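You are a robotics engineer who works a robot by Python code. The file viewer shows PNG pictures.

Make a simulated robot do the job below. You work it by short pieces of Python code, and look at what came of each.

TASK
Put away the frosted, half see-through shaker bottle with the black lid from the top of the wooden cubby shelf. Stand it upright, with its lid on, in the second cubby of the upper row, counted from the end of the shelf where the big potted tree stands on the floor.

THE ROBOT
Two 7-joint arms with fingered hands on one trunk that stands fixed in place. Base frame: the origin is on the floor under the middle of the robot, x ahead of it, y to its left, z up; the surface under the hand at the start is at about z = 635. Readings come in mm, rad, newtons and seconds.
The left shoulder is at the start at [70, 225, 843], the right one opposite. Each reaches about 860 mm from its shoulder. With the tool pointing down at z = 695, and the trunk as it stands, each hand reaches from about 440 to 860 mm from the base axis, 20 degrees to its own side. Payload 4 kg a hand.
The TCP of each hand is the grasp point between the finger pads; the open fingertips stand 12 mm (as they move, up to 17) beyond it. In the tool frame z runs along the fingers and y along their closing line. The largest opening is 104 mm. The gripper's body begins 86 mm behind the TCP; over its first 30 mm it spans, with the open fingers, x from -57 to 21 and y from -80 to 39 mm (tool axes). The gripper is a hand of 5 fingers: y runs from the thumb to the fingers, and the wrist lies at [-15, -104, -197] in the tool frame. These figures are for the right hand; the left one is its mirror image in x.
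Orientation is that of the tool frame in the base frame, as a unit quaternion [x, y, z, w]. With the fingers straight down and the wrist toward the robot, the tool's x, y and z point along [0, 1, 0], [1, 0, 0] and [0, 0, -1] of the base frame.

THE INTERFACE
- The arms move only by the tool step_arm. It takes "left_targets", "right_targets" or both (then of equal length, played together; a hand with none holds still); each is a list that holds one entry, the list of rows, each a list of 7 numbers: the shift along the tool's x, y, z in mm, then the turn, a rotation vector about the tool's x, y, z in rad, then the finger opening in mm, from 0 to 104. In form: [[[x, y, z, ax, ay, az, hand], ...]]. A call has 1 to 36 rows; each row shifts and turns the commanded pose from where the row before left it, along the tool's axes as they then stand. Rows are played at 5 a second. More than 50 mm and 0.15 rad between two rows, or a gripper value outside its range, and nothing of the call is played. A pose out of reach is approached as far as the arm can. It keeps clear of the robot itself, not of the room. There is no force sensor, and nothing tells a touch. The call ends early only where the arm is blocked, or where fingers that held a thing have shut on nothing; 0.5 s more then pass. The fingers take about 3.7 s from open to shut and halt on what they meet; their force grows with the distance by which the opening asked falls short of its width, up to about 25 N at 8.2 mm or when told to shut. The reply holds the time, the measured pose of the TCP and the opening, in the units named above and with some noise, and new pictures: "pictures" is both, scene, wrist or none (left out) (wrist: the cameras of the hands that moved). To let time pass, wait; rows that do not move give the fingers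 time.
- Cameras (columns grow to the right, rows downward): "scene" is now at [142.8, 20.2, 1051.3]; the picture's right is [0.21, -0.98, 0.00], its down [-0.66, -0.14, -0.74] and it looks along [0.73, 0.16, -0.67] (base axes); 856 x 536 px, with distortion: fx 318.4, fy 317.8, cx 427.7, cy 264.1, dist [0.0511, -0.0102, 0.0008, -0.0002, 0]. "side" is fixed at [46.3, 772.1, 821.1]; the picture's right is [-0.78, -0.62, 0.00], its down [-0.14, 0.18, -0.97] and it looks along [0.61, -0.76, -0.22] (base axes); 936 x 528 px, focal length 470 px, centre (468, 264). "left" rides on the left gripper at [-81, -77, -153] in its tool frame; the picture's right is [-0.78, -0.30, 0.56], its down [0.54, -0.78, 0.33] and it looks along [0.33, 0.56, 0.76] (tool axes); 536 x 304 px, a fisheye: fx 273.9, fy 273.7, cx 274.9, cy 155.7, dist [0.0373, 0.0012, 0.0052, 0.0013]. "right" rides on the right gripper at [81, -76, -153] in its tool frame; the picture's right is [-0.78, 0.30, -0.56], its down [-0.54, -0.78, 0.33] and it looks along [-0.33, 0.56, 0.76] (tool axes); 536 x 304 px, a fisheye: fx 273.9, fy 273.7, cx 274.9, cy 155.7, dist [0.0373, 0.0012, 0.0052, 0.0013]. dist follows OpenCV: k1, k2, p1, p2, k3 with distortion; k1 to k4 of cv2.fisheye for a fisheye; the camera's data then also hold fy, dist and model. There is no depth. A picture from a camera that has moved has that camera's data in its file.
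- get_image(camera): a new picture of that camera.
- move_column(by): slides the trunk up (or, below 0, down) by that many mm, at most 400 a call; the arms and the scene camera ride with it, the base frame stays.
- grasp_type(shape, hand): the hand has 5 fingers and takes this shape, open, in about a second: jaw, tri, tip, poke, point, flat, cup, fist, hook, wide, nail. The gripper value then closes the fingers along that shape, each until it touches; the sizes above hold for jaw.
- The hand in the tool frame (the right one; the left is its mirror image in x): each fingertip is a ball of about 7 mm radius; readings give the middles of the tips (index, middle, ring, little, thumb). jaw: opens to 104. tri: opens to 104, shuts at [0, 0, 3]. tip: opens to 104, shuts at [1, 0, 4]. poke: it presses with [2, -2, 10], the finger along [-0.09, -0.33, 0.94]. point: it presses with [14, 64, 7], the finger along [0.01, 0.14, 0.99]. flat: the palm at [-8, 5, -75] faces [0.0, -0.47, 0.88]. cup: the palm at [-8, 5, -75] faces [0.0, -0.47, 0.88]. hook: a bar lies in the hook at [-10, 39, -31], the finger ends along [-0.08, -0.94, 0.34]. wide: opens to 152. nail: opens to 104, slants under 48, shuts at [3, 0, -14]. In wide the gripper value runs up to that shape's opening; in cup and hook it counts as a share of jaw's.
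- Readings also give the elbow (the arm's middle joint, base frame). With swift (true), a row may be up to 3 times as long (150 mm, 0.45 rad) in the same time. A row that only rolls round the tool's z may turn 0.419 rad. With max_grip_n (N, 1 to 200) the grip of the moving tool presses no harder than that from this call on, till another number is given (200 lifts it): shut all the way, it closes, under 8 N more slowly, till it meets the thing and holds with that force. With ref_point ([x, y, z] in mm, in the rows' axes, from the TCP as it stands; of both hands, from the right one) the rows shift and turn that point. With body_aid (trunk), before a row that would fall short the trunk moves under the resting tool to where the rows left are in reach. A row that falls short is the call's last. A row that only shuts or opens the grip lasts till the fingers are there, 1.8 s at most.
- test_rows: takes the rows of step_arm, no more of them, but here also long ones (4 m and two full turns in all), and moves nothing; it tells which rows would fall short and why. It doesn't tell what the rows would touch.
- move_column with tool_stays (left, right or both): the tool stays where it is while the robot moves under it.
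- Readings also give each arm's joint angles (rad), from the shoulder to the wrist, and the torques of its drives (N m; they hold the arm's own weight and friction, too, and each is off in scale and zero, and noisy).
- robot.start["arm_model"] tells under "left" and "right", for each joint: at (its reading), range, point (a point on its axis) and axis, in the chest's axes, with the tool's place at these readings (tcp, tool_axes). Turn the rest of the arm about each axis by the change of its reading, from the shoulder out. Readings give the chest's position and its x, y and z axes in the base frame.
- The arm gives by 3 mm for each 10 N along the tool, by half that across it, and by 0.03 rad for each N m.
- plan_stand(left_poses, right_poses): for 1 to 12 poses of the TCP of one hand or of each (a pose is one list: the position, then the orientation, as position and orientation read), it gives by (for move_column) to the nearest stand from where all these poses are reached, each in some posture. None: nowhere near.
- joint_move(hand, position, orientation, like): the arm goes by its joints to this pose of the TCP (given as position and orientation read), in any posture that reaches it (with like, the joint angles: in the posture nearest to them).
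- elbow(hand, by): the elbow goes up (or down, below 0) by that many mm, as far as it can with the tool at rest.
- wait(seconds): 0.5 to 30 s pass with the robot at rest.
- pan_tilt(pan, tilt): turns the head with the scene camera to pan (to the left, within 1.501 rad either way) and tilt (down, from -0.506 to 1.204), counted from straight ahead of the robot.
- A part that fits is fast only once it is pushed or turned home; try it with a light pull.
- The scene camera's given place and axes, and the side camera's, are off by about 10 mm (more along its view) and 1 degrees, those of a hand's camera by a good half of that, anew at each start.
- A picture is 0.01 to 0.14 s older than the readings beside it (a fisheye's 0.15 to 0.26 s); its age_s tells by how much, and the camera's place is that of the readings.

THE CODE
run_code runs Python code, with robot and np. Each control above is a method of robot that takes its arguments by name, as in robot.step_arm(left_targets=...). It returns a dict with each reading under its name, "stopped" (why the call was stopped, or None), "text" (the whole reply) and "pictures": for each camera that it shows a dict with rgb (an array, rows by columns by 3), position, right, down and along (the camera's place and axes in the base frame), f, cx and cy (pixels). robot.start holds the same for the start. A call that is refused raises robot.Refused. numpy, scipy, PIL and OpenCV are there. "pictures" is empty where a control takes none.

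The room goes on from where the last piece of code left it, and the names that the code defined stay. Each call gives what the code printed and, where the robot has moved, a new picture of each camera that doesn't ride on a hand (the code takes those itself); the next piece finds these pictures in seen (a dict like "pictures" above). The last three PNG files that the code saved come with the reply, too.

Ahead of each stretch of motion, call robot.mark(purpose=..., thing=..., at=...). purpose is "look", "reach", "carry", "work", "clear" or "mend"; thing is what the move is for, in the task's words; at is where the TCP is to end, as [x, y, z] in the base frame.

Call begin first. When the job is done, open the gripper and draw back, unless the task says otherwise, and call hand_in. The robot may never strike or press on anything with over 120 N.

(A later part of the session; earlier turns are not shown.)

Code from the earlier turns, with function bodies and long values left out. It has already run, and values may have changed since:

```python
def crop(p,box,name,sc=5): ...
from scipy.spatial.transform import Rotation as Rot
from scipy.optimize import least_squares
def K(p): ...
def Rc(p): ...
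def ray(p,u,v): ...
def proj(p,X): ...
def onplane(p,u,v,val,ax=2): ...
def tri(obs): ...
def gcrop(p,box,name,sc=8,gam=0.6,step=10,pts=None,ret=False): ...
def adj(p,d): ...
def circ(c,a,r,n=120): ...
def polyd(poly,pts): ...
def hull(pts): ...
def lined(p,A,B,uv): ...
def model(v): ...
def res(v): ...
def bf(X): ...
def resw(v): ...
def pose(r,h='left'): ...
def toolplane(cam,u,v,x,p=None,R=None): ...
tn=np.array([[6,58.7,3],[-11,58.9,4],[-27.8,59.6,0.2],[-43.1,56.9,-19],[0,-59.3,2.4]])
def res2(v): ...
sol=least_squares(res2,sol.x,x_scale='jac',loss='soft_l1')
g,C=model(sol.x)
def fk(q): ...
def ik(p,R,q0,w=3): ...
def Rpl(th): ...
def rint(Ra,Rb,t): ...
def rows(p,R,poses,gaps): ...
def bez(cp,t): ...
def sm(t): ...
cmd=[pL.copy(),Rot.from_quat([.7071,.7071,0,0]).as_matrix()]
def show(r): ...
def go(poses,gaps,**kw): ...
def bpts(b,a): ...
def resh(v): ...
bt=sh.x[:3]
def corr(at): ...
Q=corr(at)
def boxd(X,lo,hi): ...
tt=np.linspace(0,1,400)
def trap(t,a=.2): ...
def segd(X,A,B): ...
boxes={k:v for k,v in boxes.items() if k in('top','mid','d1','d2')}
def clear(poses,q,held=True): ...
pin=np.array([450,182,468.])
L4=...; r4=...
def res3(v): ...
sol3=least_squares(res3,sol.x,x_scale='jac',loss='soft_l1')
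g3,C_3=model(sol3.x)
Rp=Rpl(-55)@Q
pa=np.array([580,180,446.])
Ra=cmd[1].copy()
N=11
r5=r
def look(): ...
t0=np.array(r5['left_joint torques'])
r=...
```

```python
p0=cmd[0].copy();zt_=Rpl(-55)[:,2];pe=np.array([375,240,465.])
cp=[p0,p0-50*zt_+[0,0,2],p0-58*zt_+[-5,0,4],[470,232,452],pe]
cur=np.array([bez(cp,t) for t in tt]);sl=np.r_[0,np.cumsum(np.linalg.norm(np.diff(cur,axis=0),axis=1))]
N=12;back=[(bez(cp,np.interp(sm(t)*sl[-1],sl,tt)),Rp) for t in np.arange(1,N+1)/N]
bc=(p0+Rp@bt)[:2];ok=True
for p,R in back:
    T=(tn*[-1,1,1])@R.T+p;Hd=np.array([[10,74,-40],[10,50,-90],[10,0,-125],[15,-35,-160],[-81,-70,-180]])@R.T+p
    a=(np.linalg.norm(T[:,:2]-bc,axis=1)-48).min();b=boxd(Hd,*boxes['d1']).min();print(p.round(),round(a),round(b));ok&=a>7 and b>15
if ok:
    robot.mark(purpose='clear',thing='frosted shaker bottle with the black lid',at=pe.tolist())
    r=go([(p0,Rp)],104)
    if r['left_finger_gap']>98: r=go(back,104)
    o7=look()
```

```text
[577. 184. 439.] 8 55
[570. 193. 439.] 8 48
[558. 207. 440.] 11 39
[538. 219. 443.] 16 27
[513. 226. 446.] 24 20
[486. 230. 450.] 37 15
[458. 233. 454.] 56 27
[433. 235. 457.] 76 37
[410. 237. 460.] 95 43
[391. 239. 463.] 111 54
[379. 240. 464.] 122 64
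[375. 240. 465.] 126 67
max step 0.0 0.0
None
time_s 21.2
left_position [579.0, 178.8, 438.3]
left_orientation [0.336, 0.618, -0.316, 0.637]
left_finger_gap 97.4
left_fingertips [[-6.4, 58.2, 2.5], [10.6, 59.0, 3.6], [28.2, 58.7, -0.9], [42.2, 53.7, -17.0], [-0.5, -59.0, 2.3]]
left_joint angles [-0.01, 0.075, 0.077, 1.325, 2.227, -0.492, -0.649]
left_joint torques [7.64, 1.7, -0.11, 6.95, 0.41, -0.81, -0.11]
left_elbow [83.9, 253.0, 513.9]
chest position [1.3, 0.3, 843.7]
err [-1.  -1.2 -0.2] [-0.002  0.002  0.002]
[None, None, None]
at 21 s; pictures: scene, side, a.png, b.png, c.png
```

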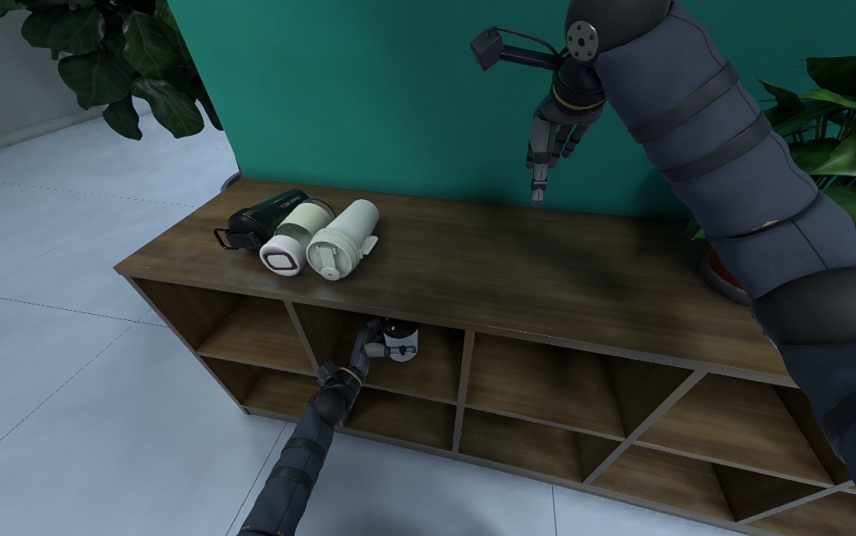

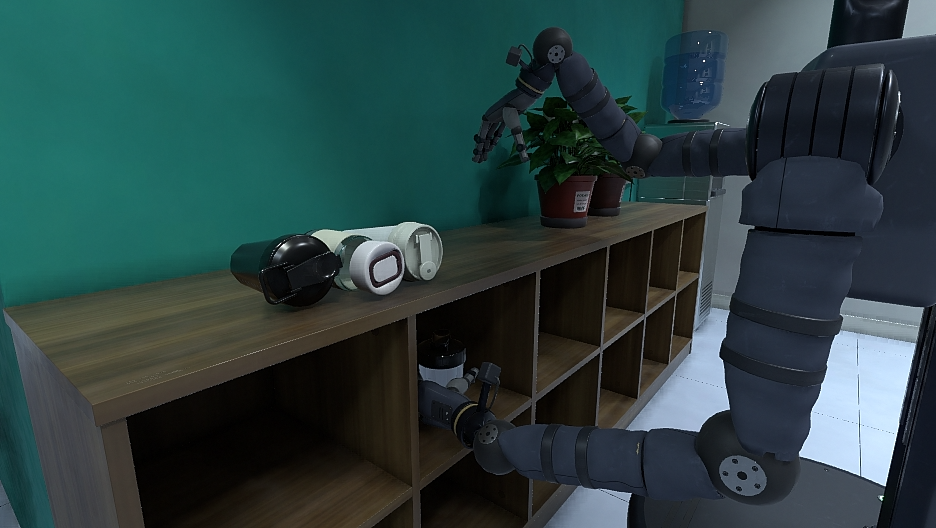

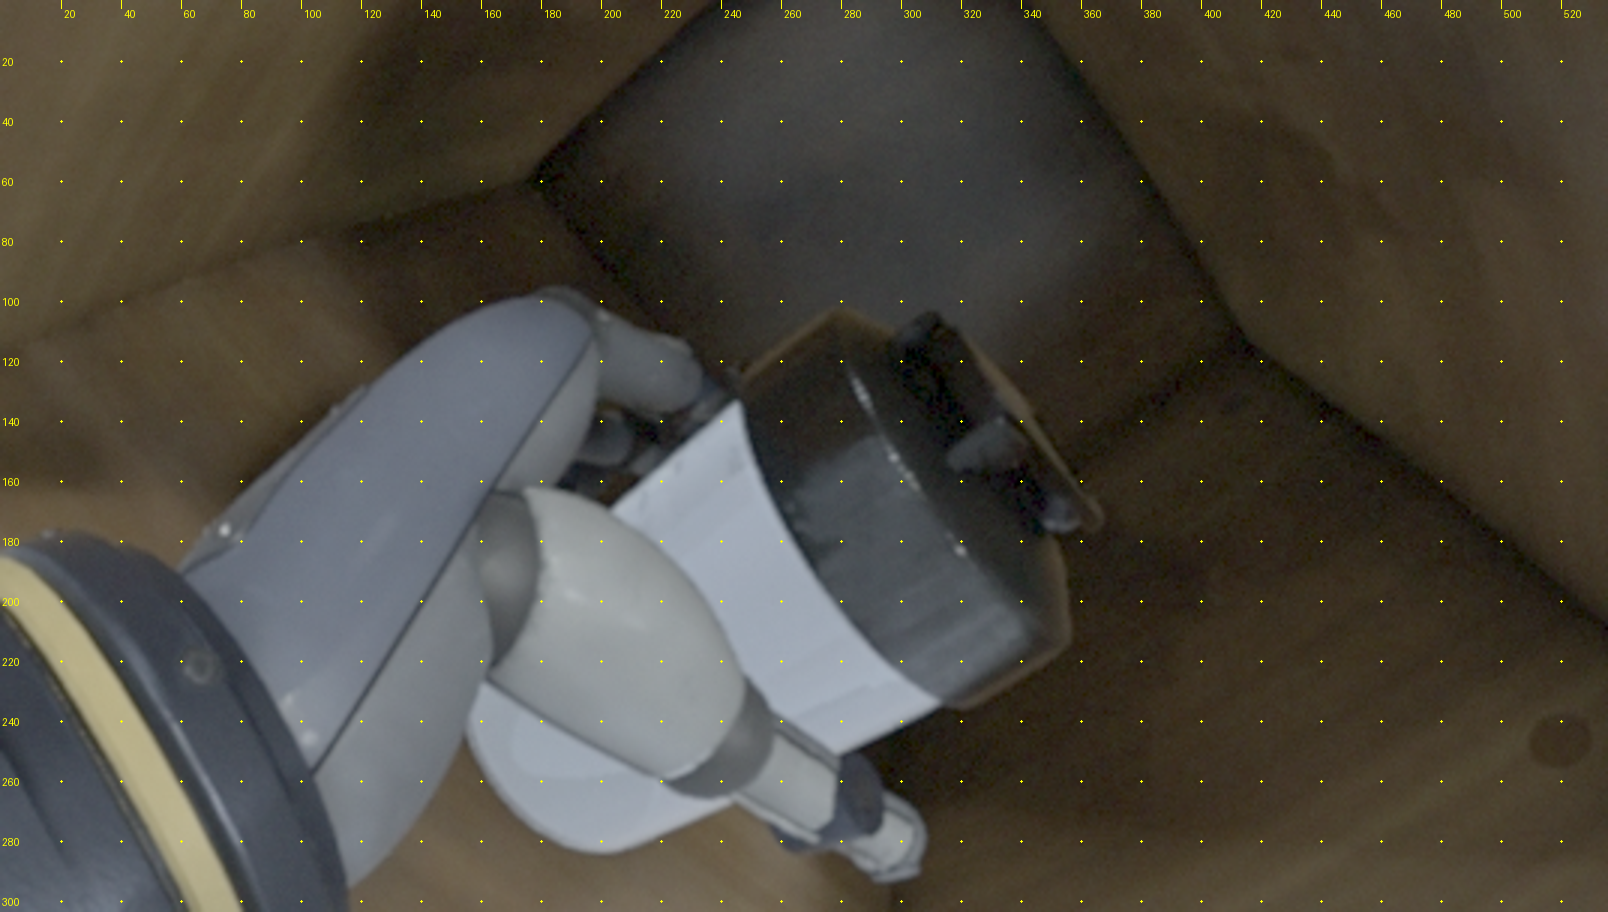

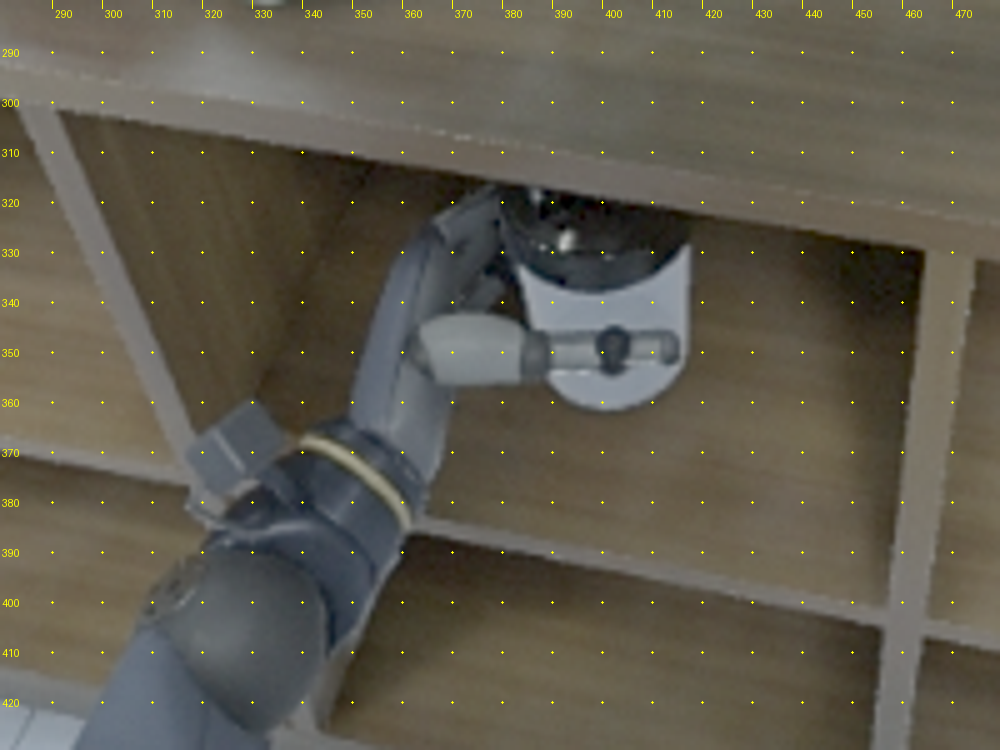

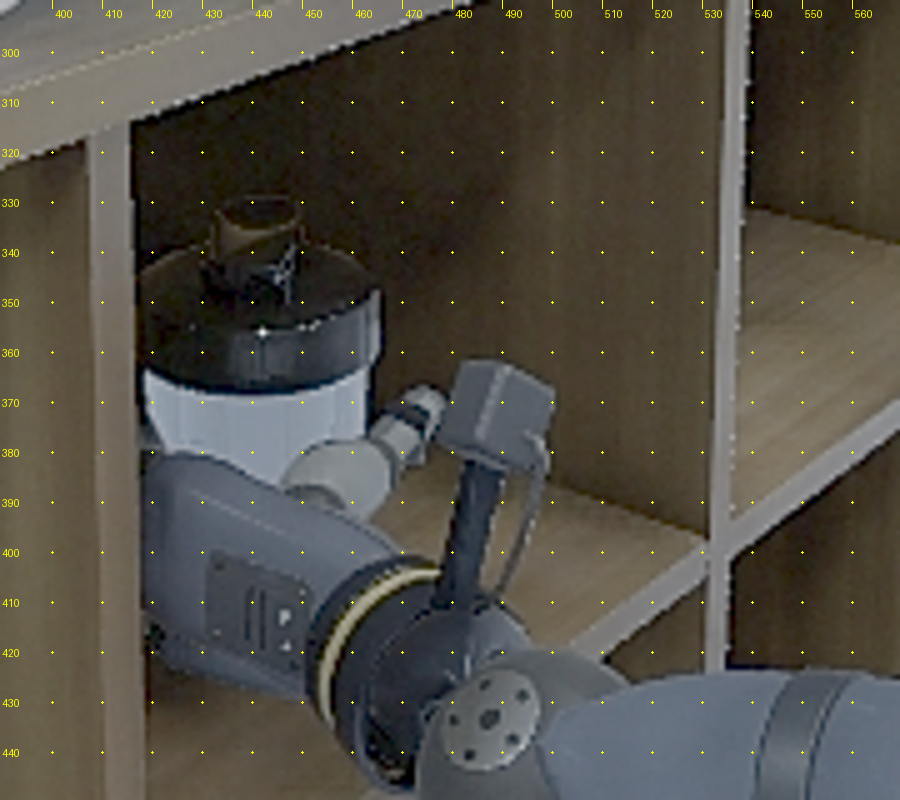

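```python
r=go(back,104)
o8=look()
print('base',p0+Rp@bt)
bb=np.r_[(p0+Rp@bt)[:2]+[-1,-1.5],356]
gcrop(o8['side'],(390,290,570,450),'c.png',5,gam=0.5,pts=proj(C['side'],bpts(bb,np.array([0,0,1.])))[::3])
```

```text
max step 27.816278159821476 0.0
None
time_s 26.1
left_position [375.5, 237.4, 466.6]
left_orientation [0.337, 0.618, -0.315, 0.637]
left_finger_gap 97.4
left_fingertips [[-6.4, 58.2, 2.5], [10.6, 59.0, 3.6], [28.2, 58.7, -0.9], [43.1, 56.2, -18.1], [0.8, -59.0, 1.6]]
left_joint angles [-0.607, 0.105, 0.269, 1.806, 2.339, -0.658, -0.63]
left_joint torques [-1.38, 2.46, 1.39, 6.2, 0.58, -0.9, -0.16]
left_elbow [-99.4, 264.6, 562.1]
chest position [1.3, 0.4, 844.0]
err [ 0.5 -2.6  1.6] [0.001 0.    0.002]
[None, None, None]
base [578.481 186.428 354.384]
at 26 s; pictures: scene, side, a.png, b.png, c.png
```

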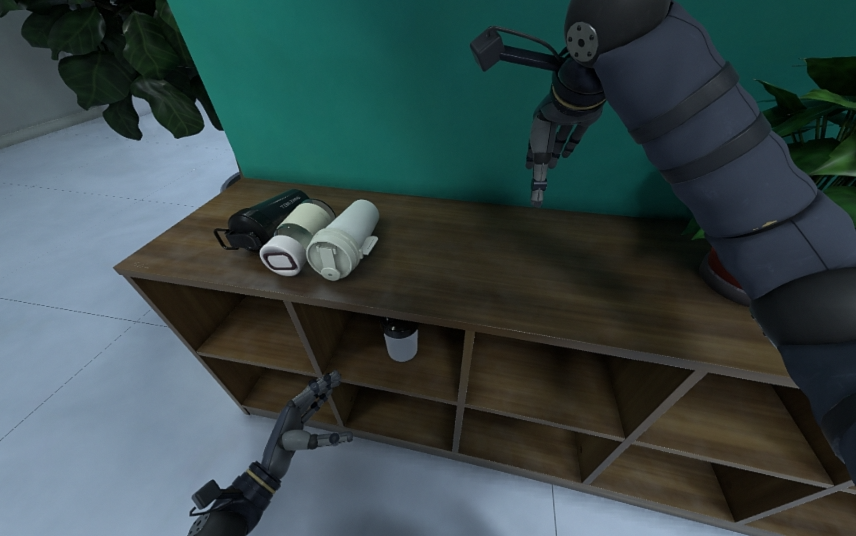

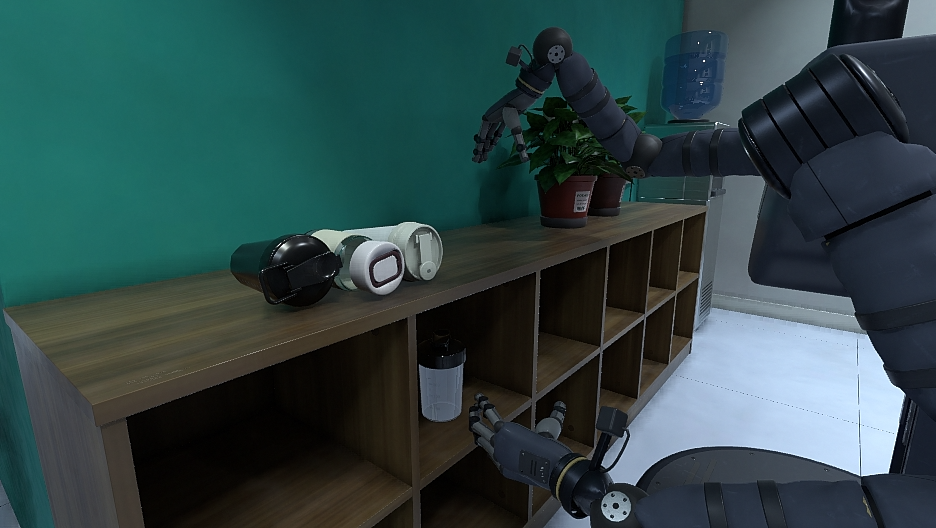

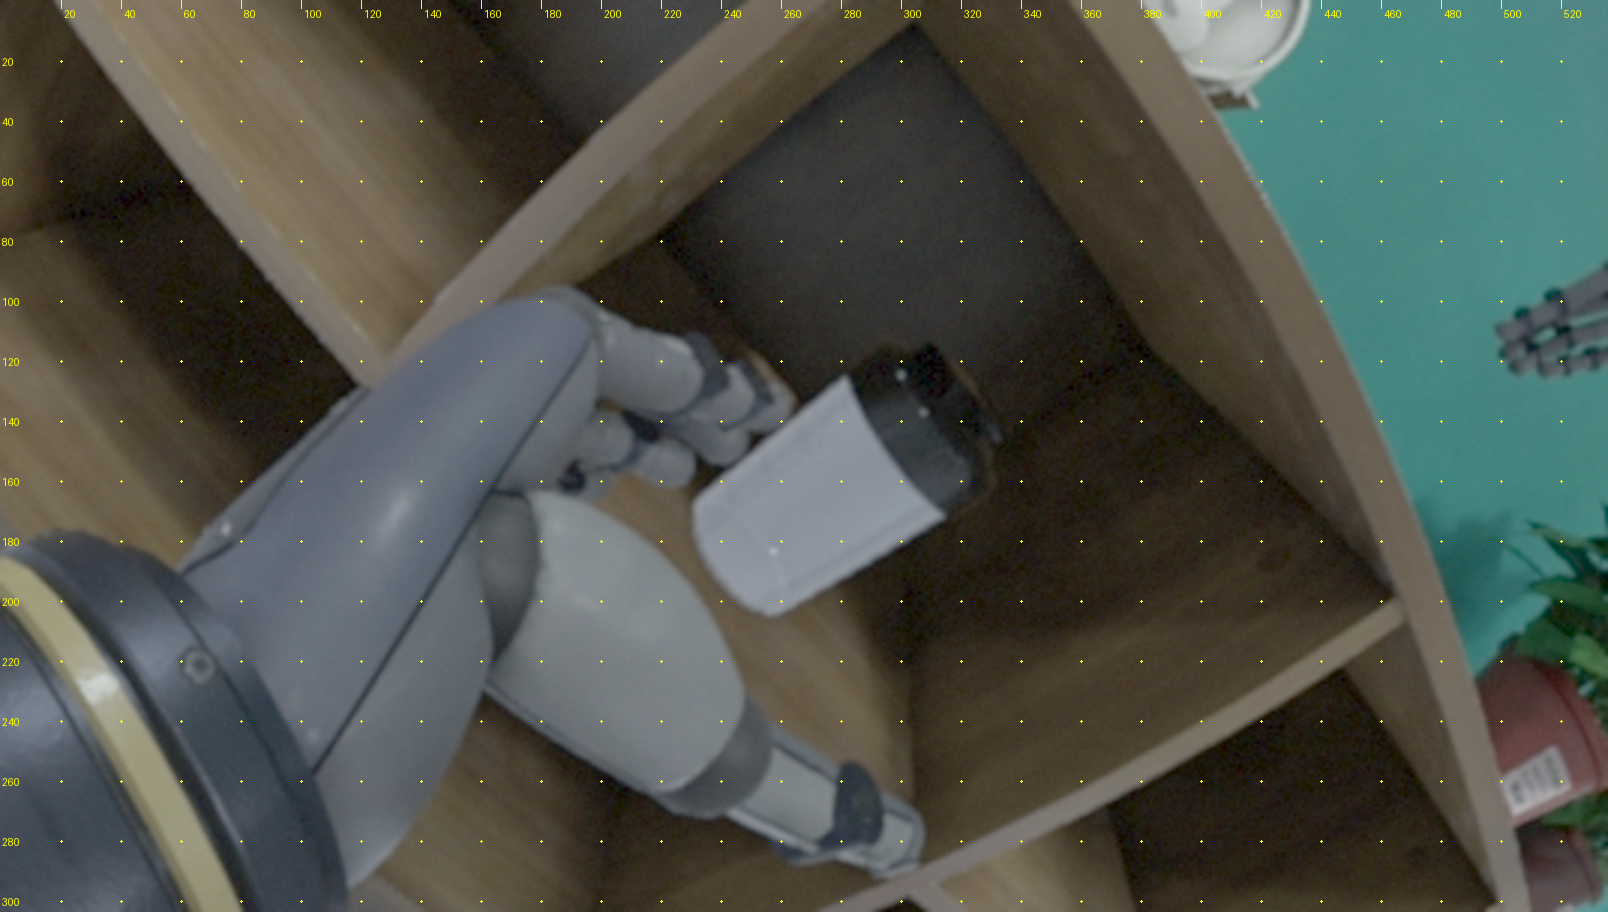

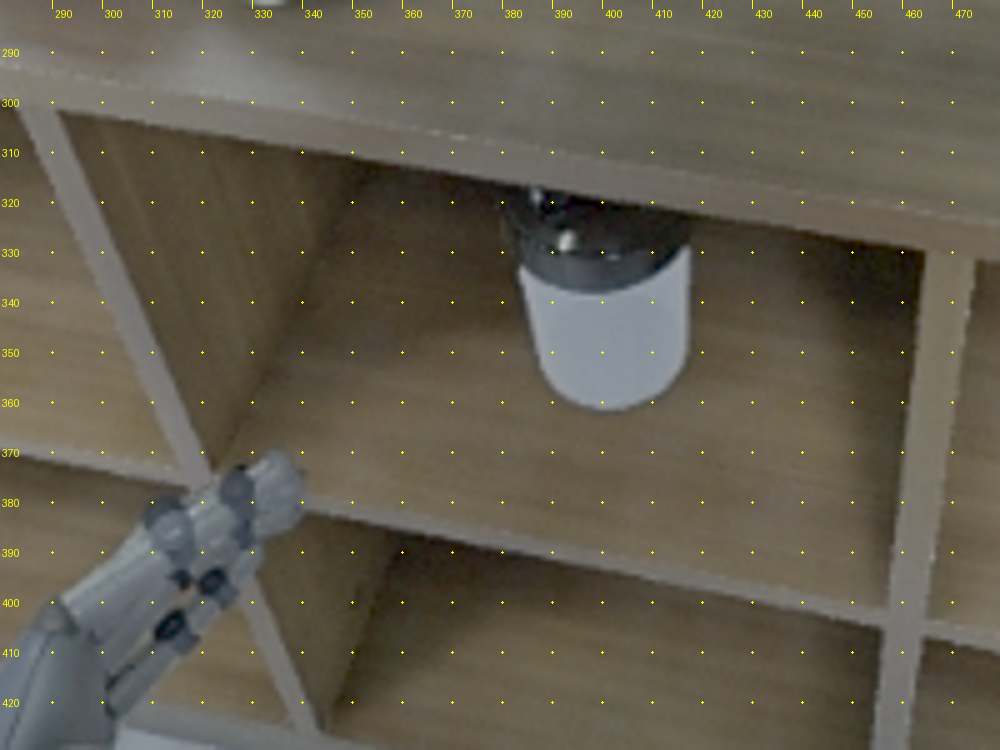

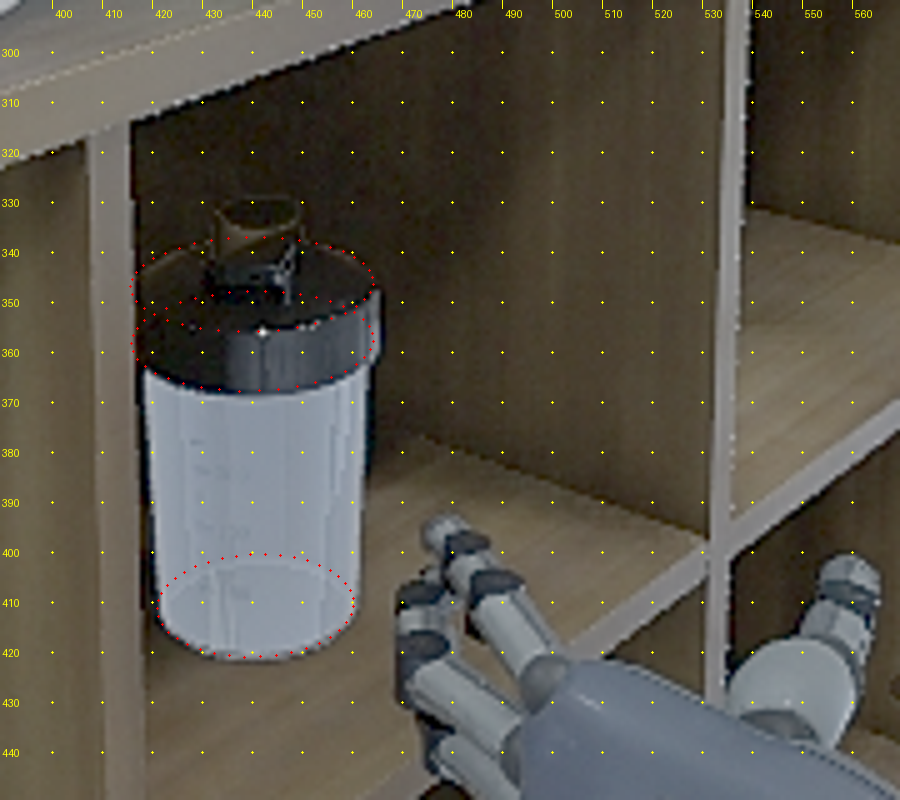

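Request:
hand_in()

```text
Handed in.
```

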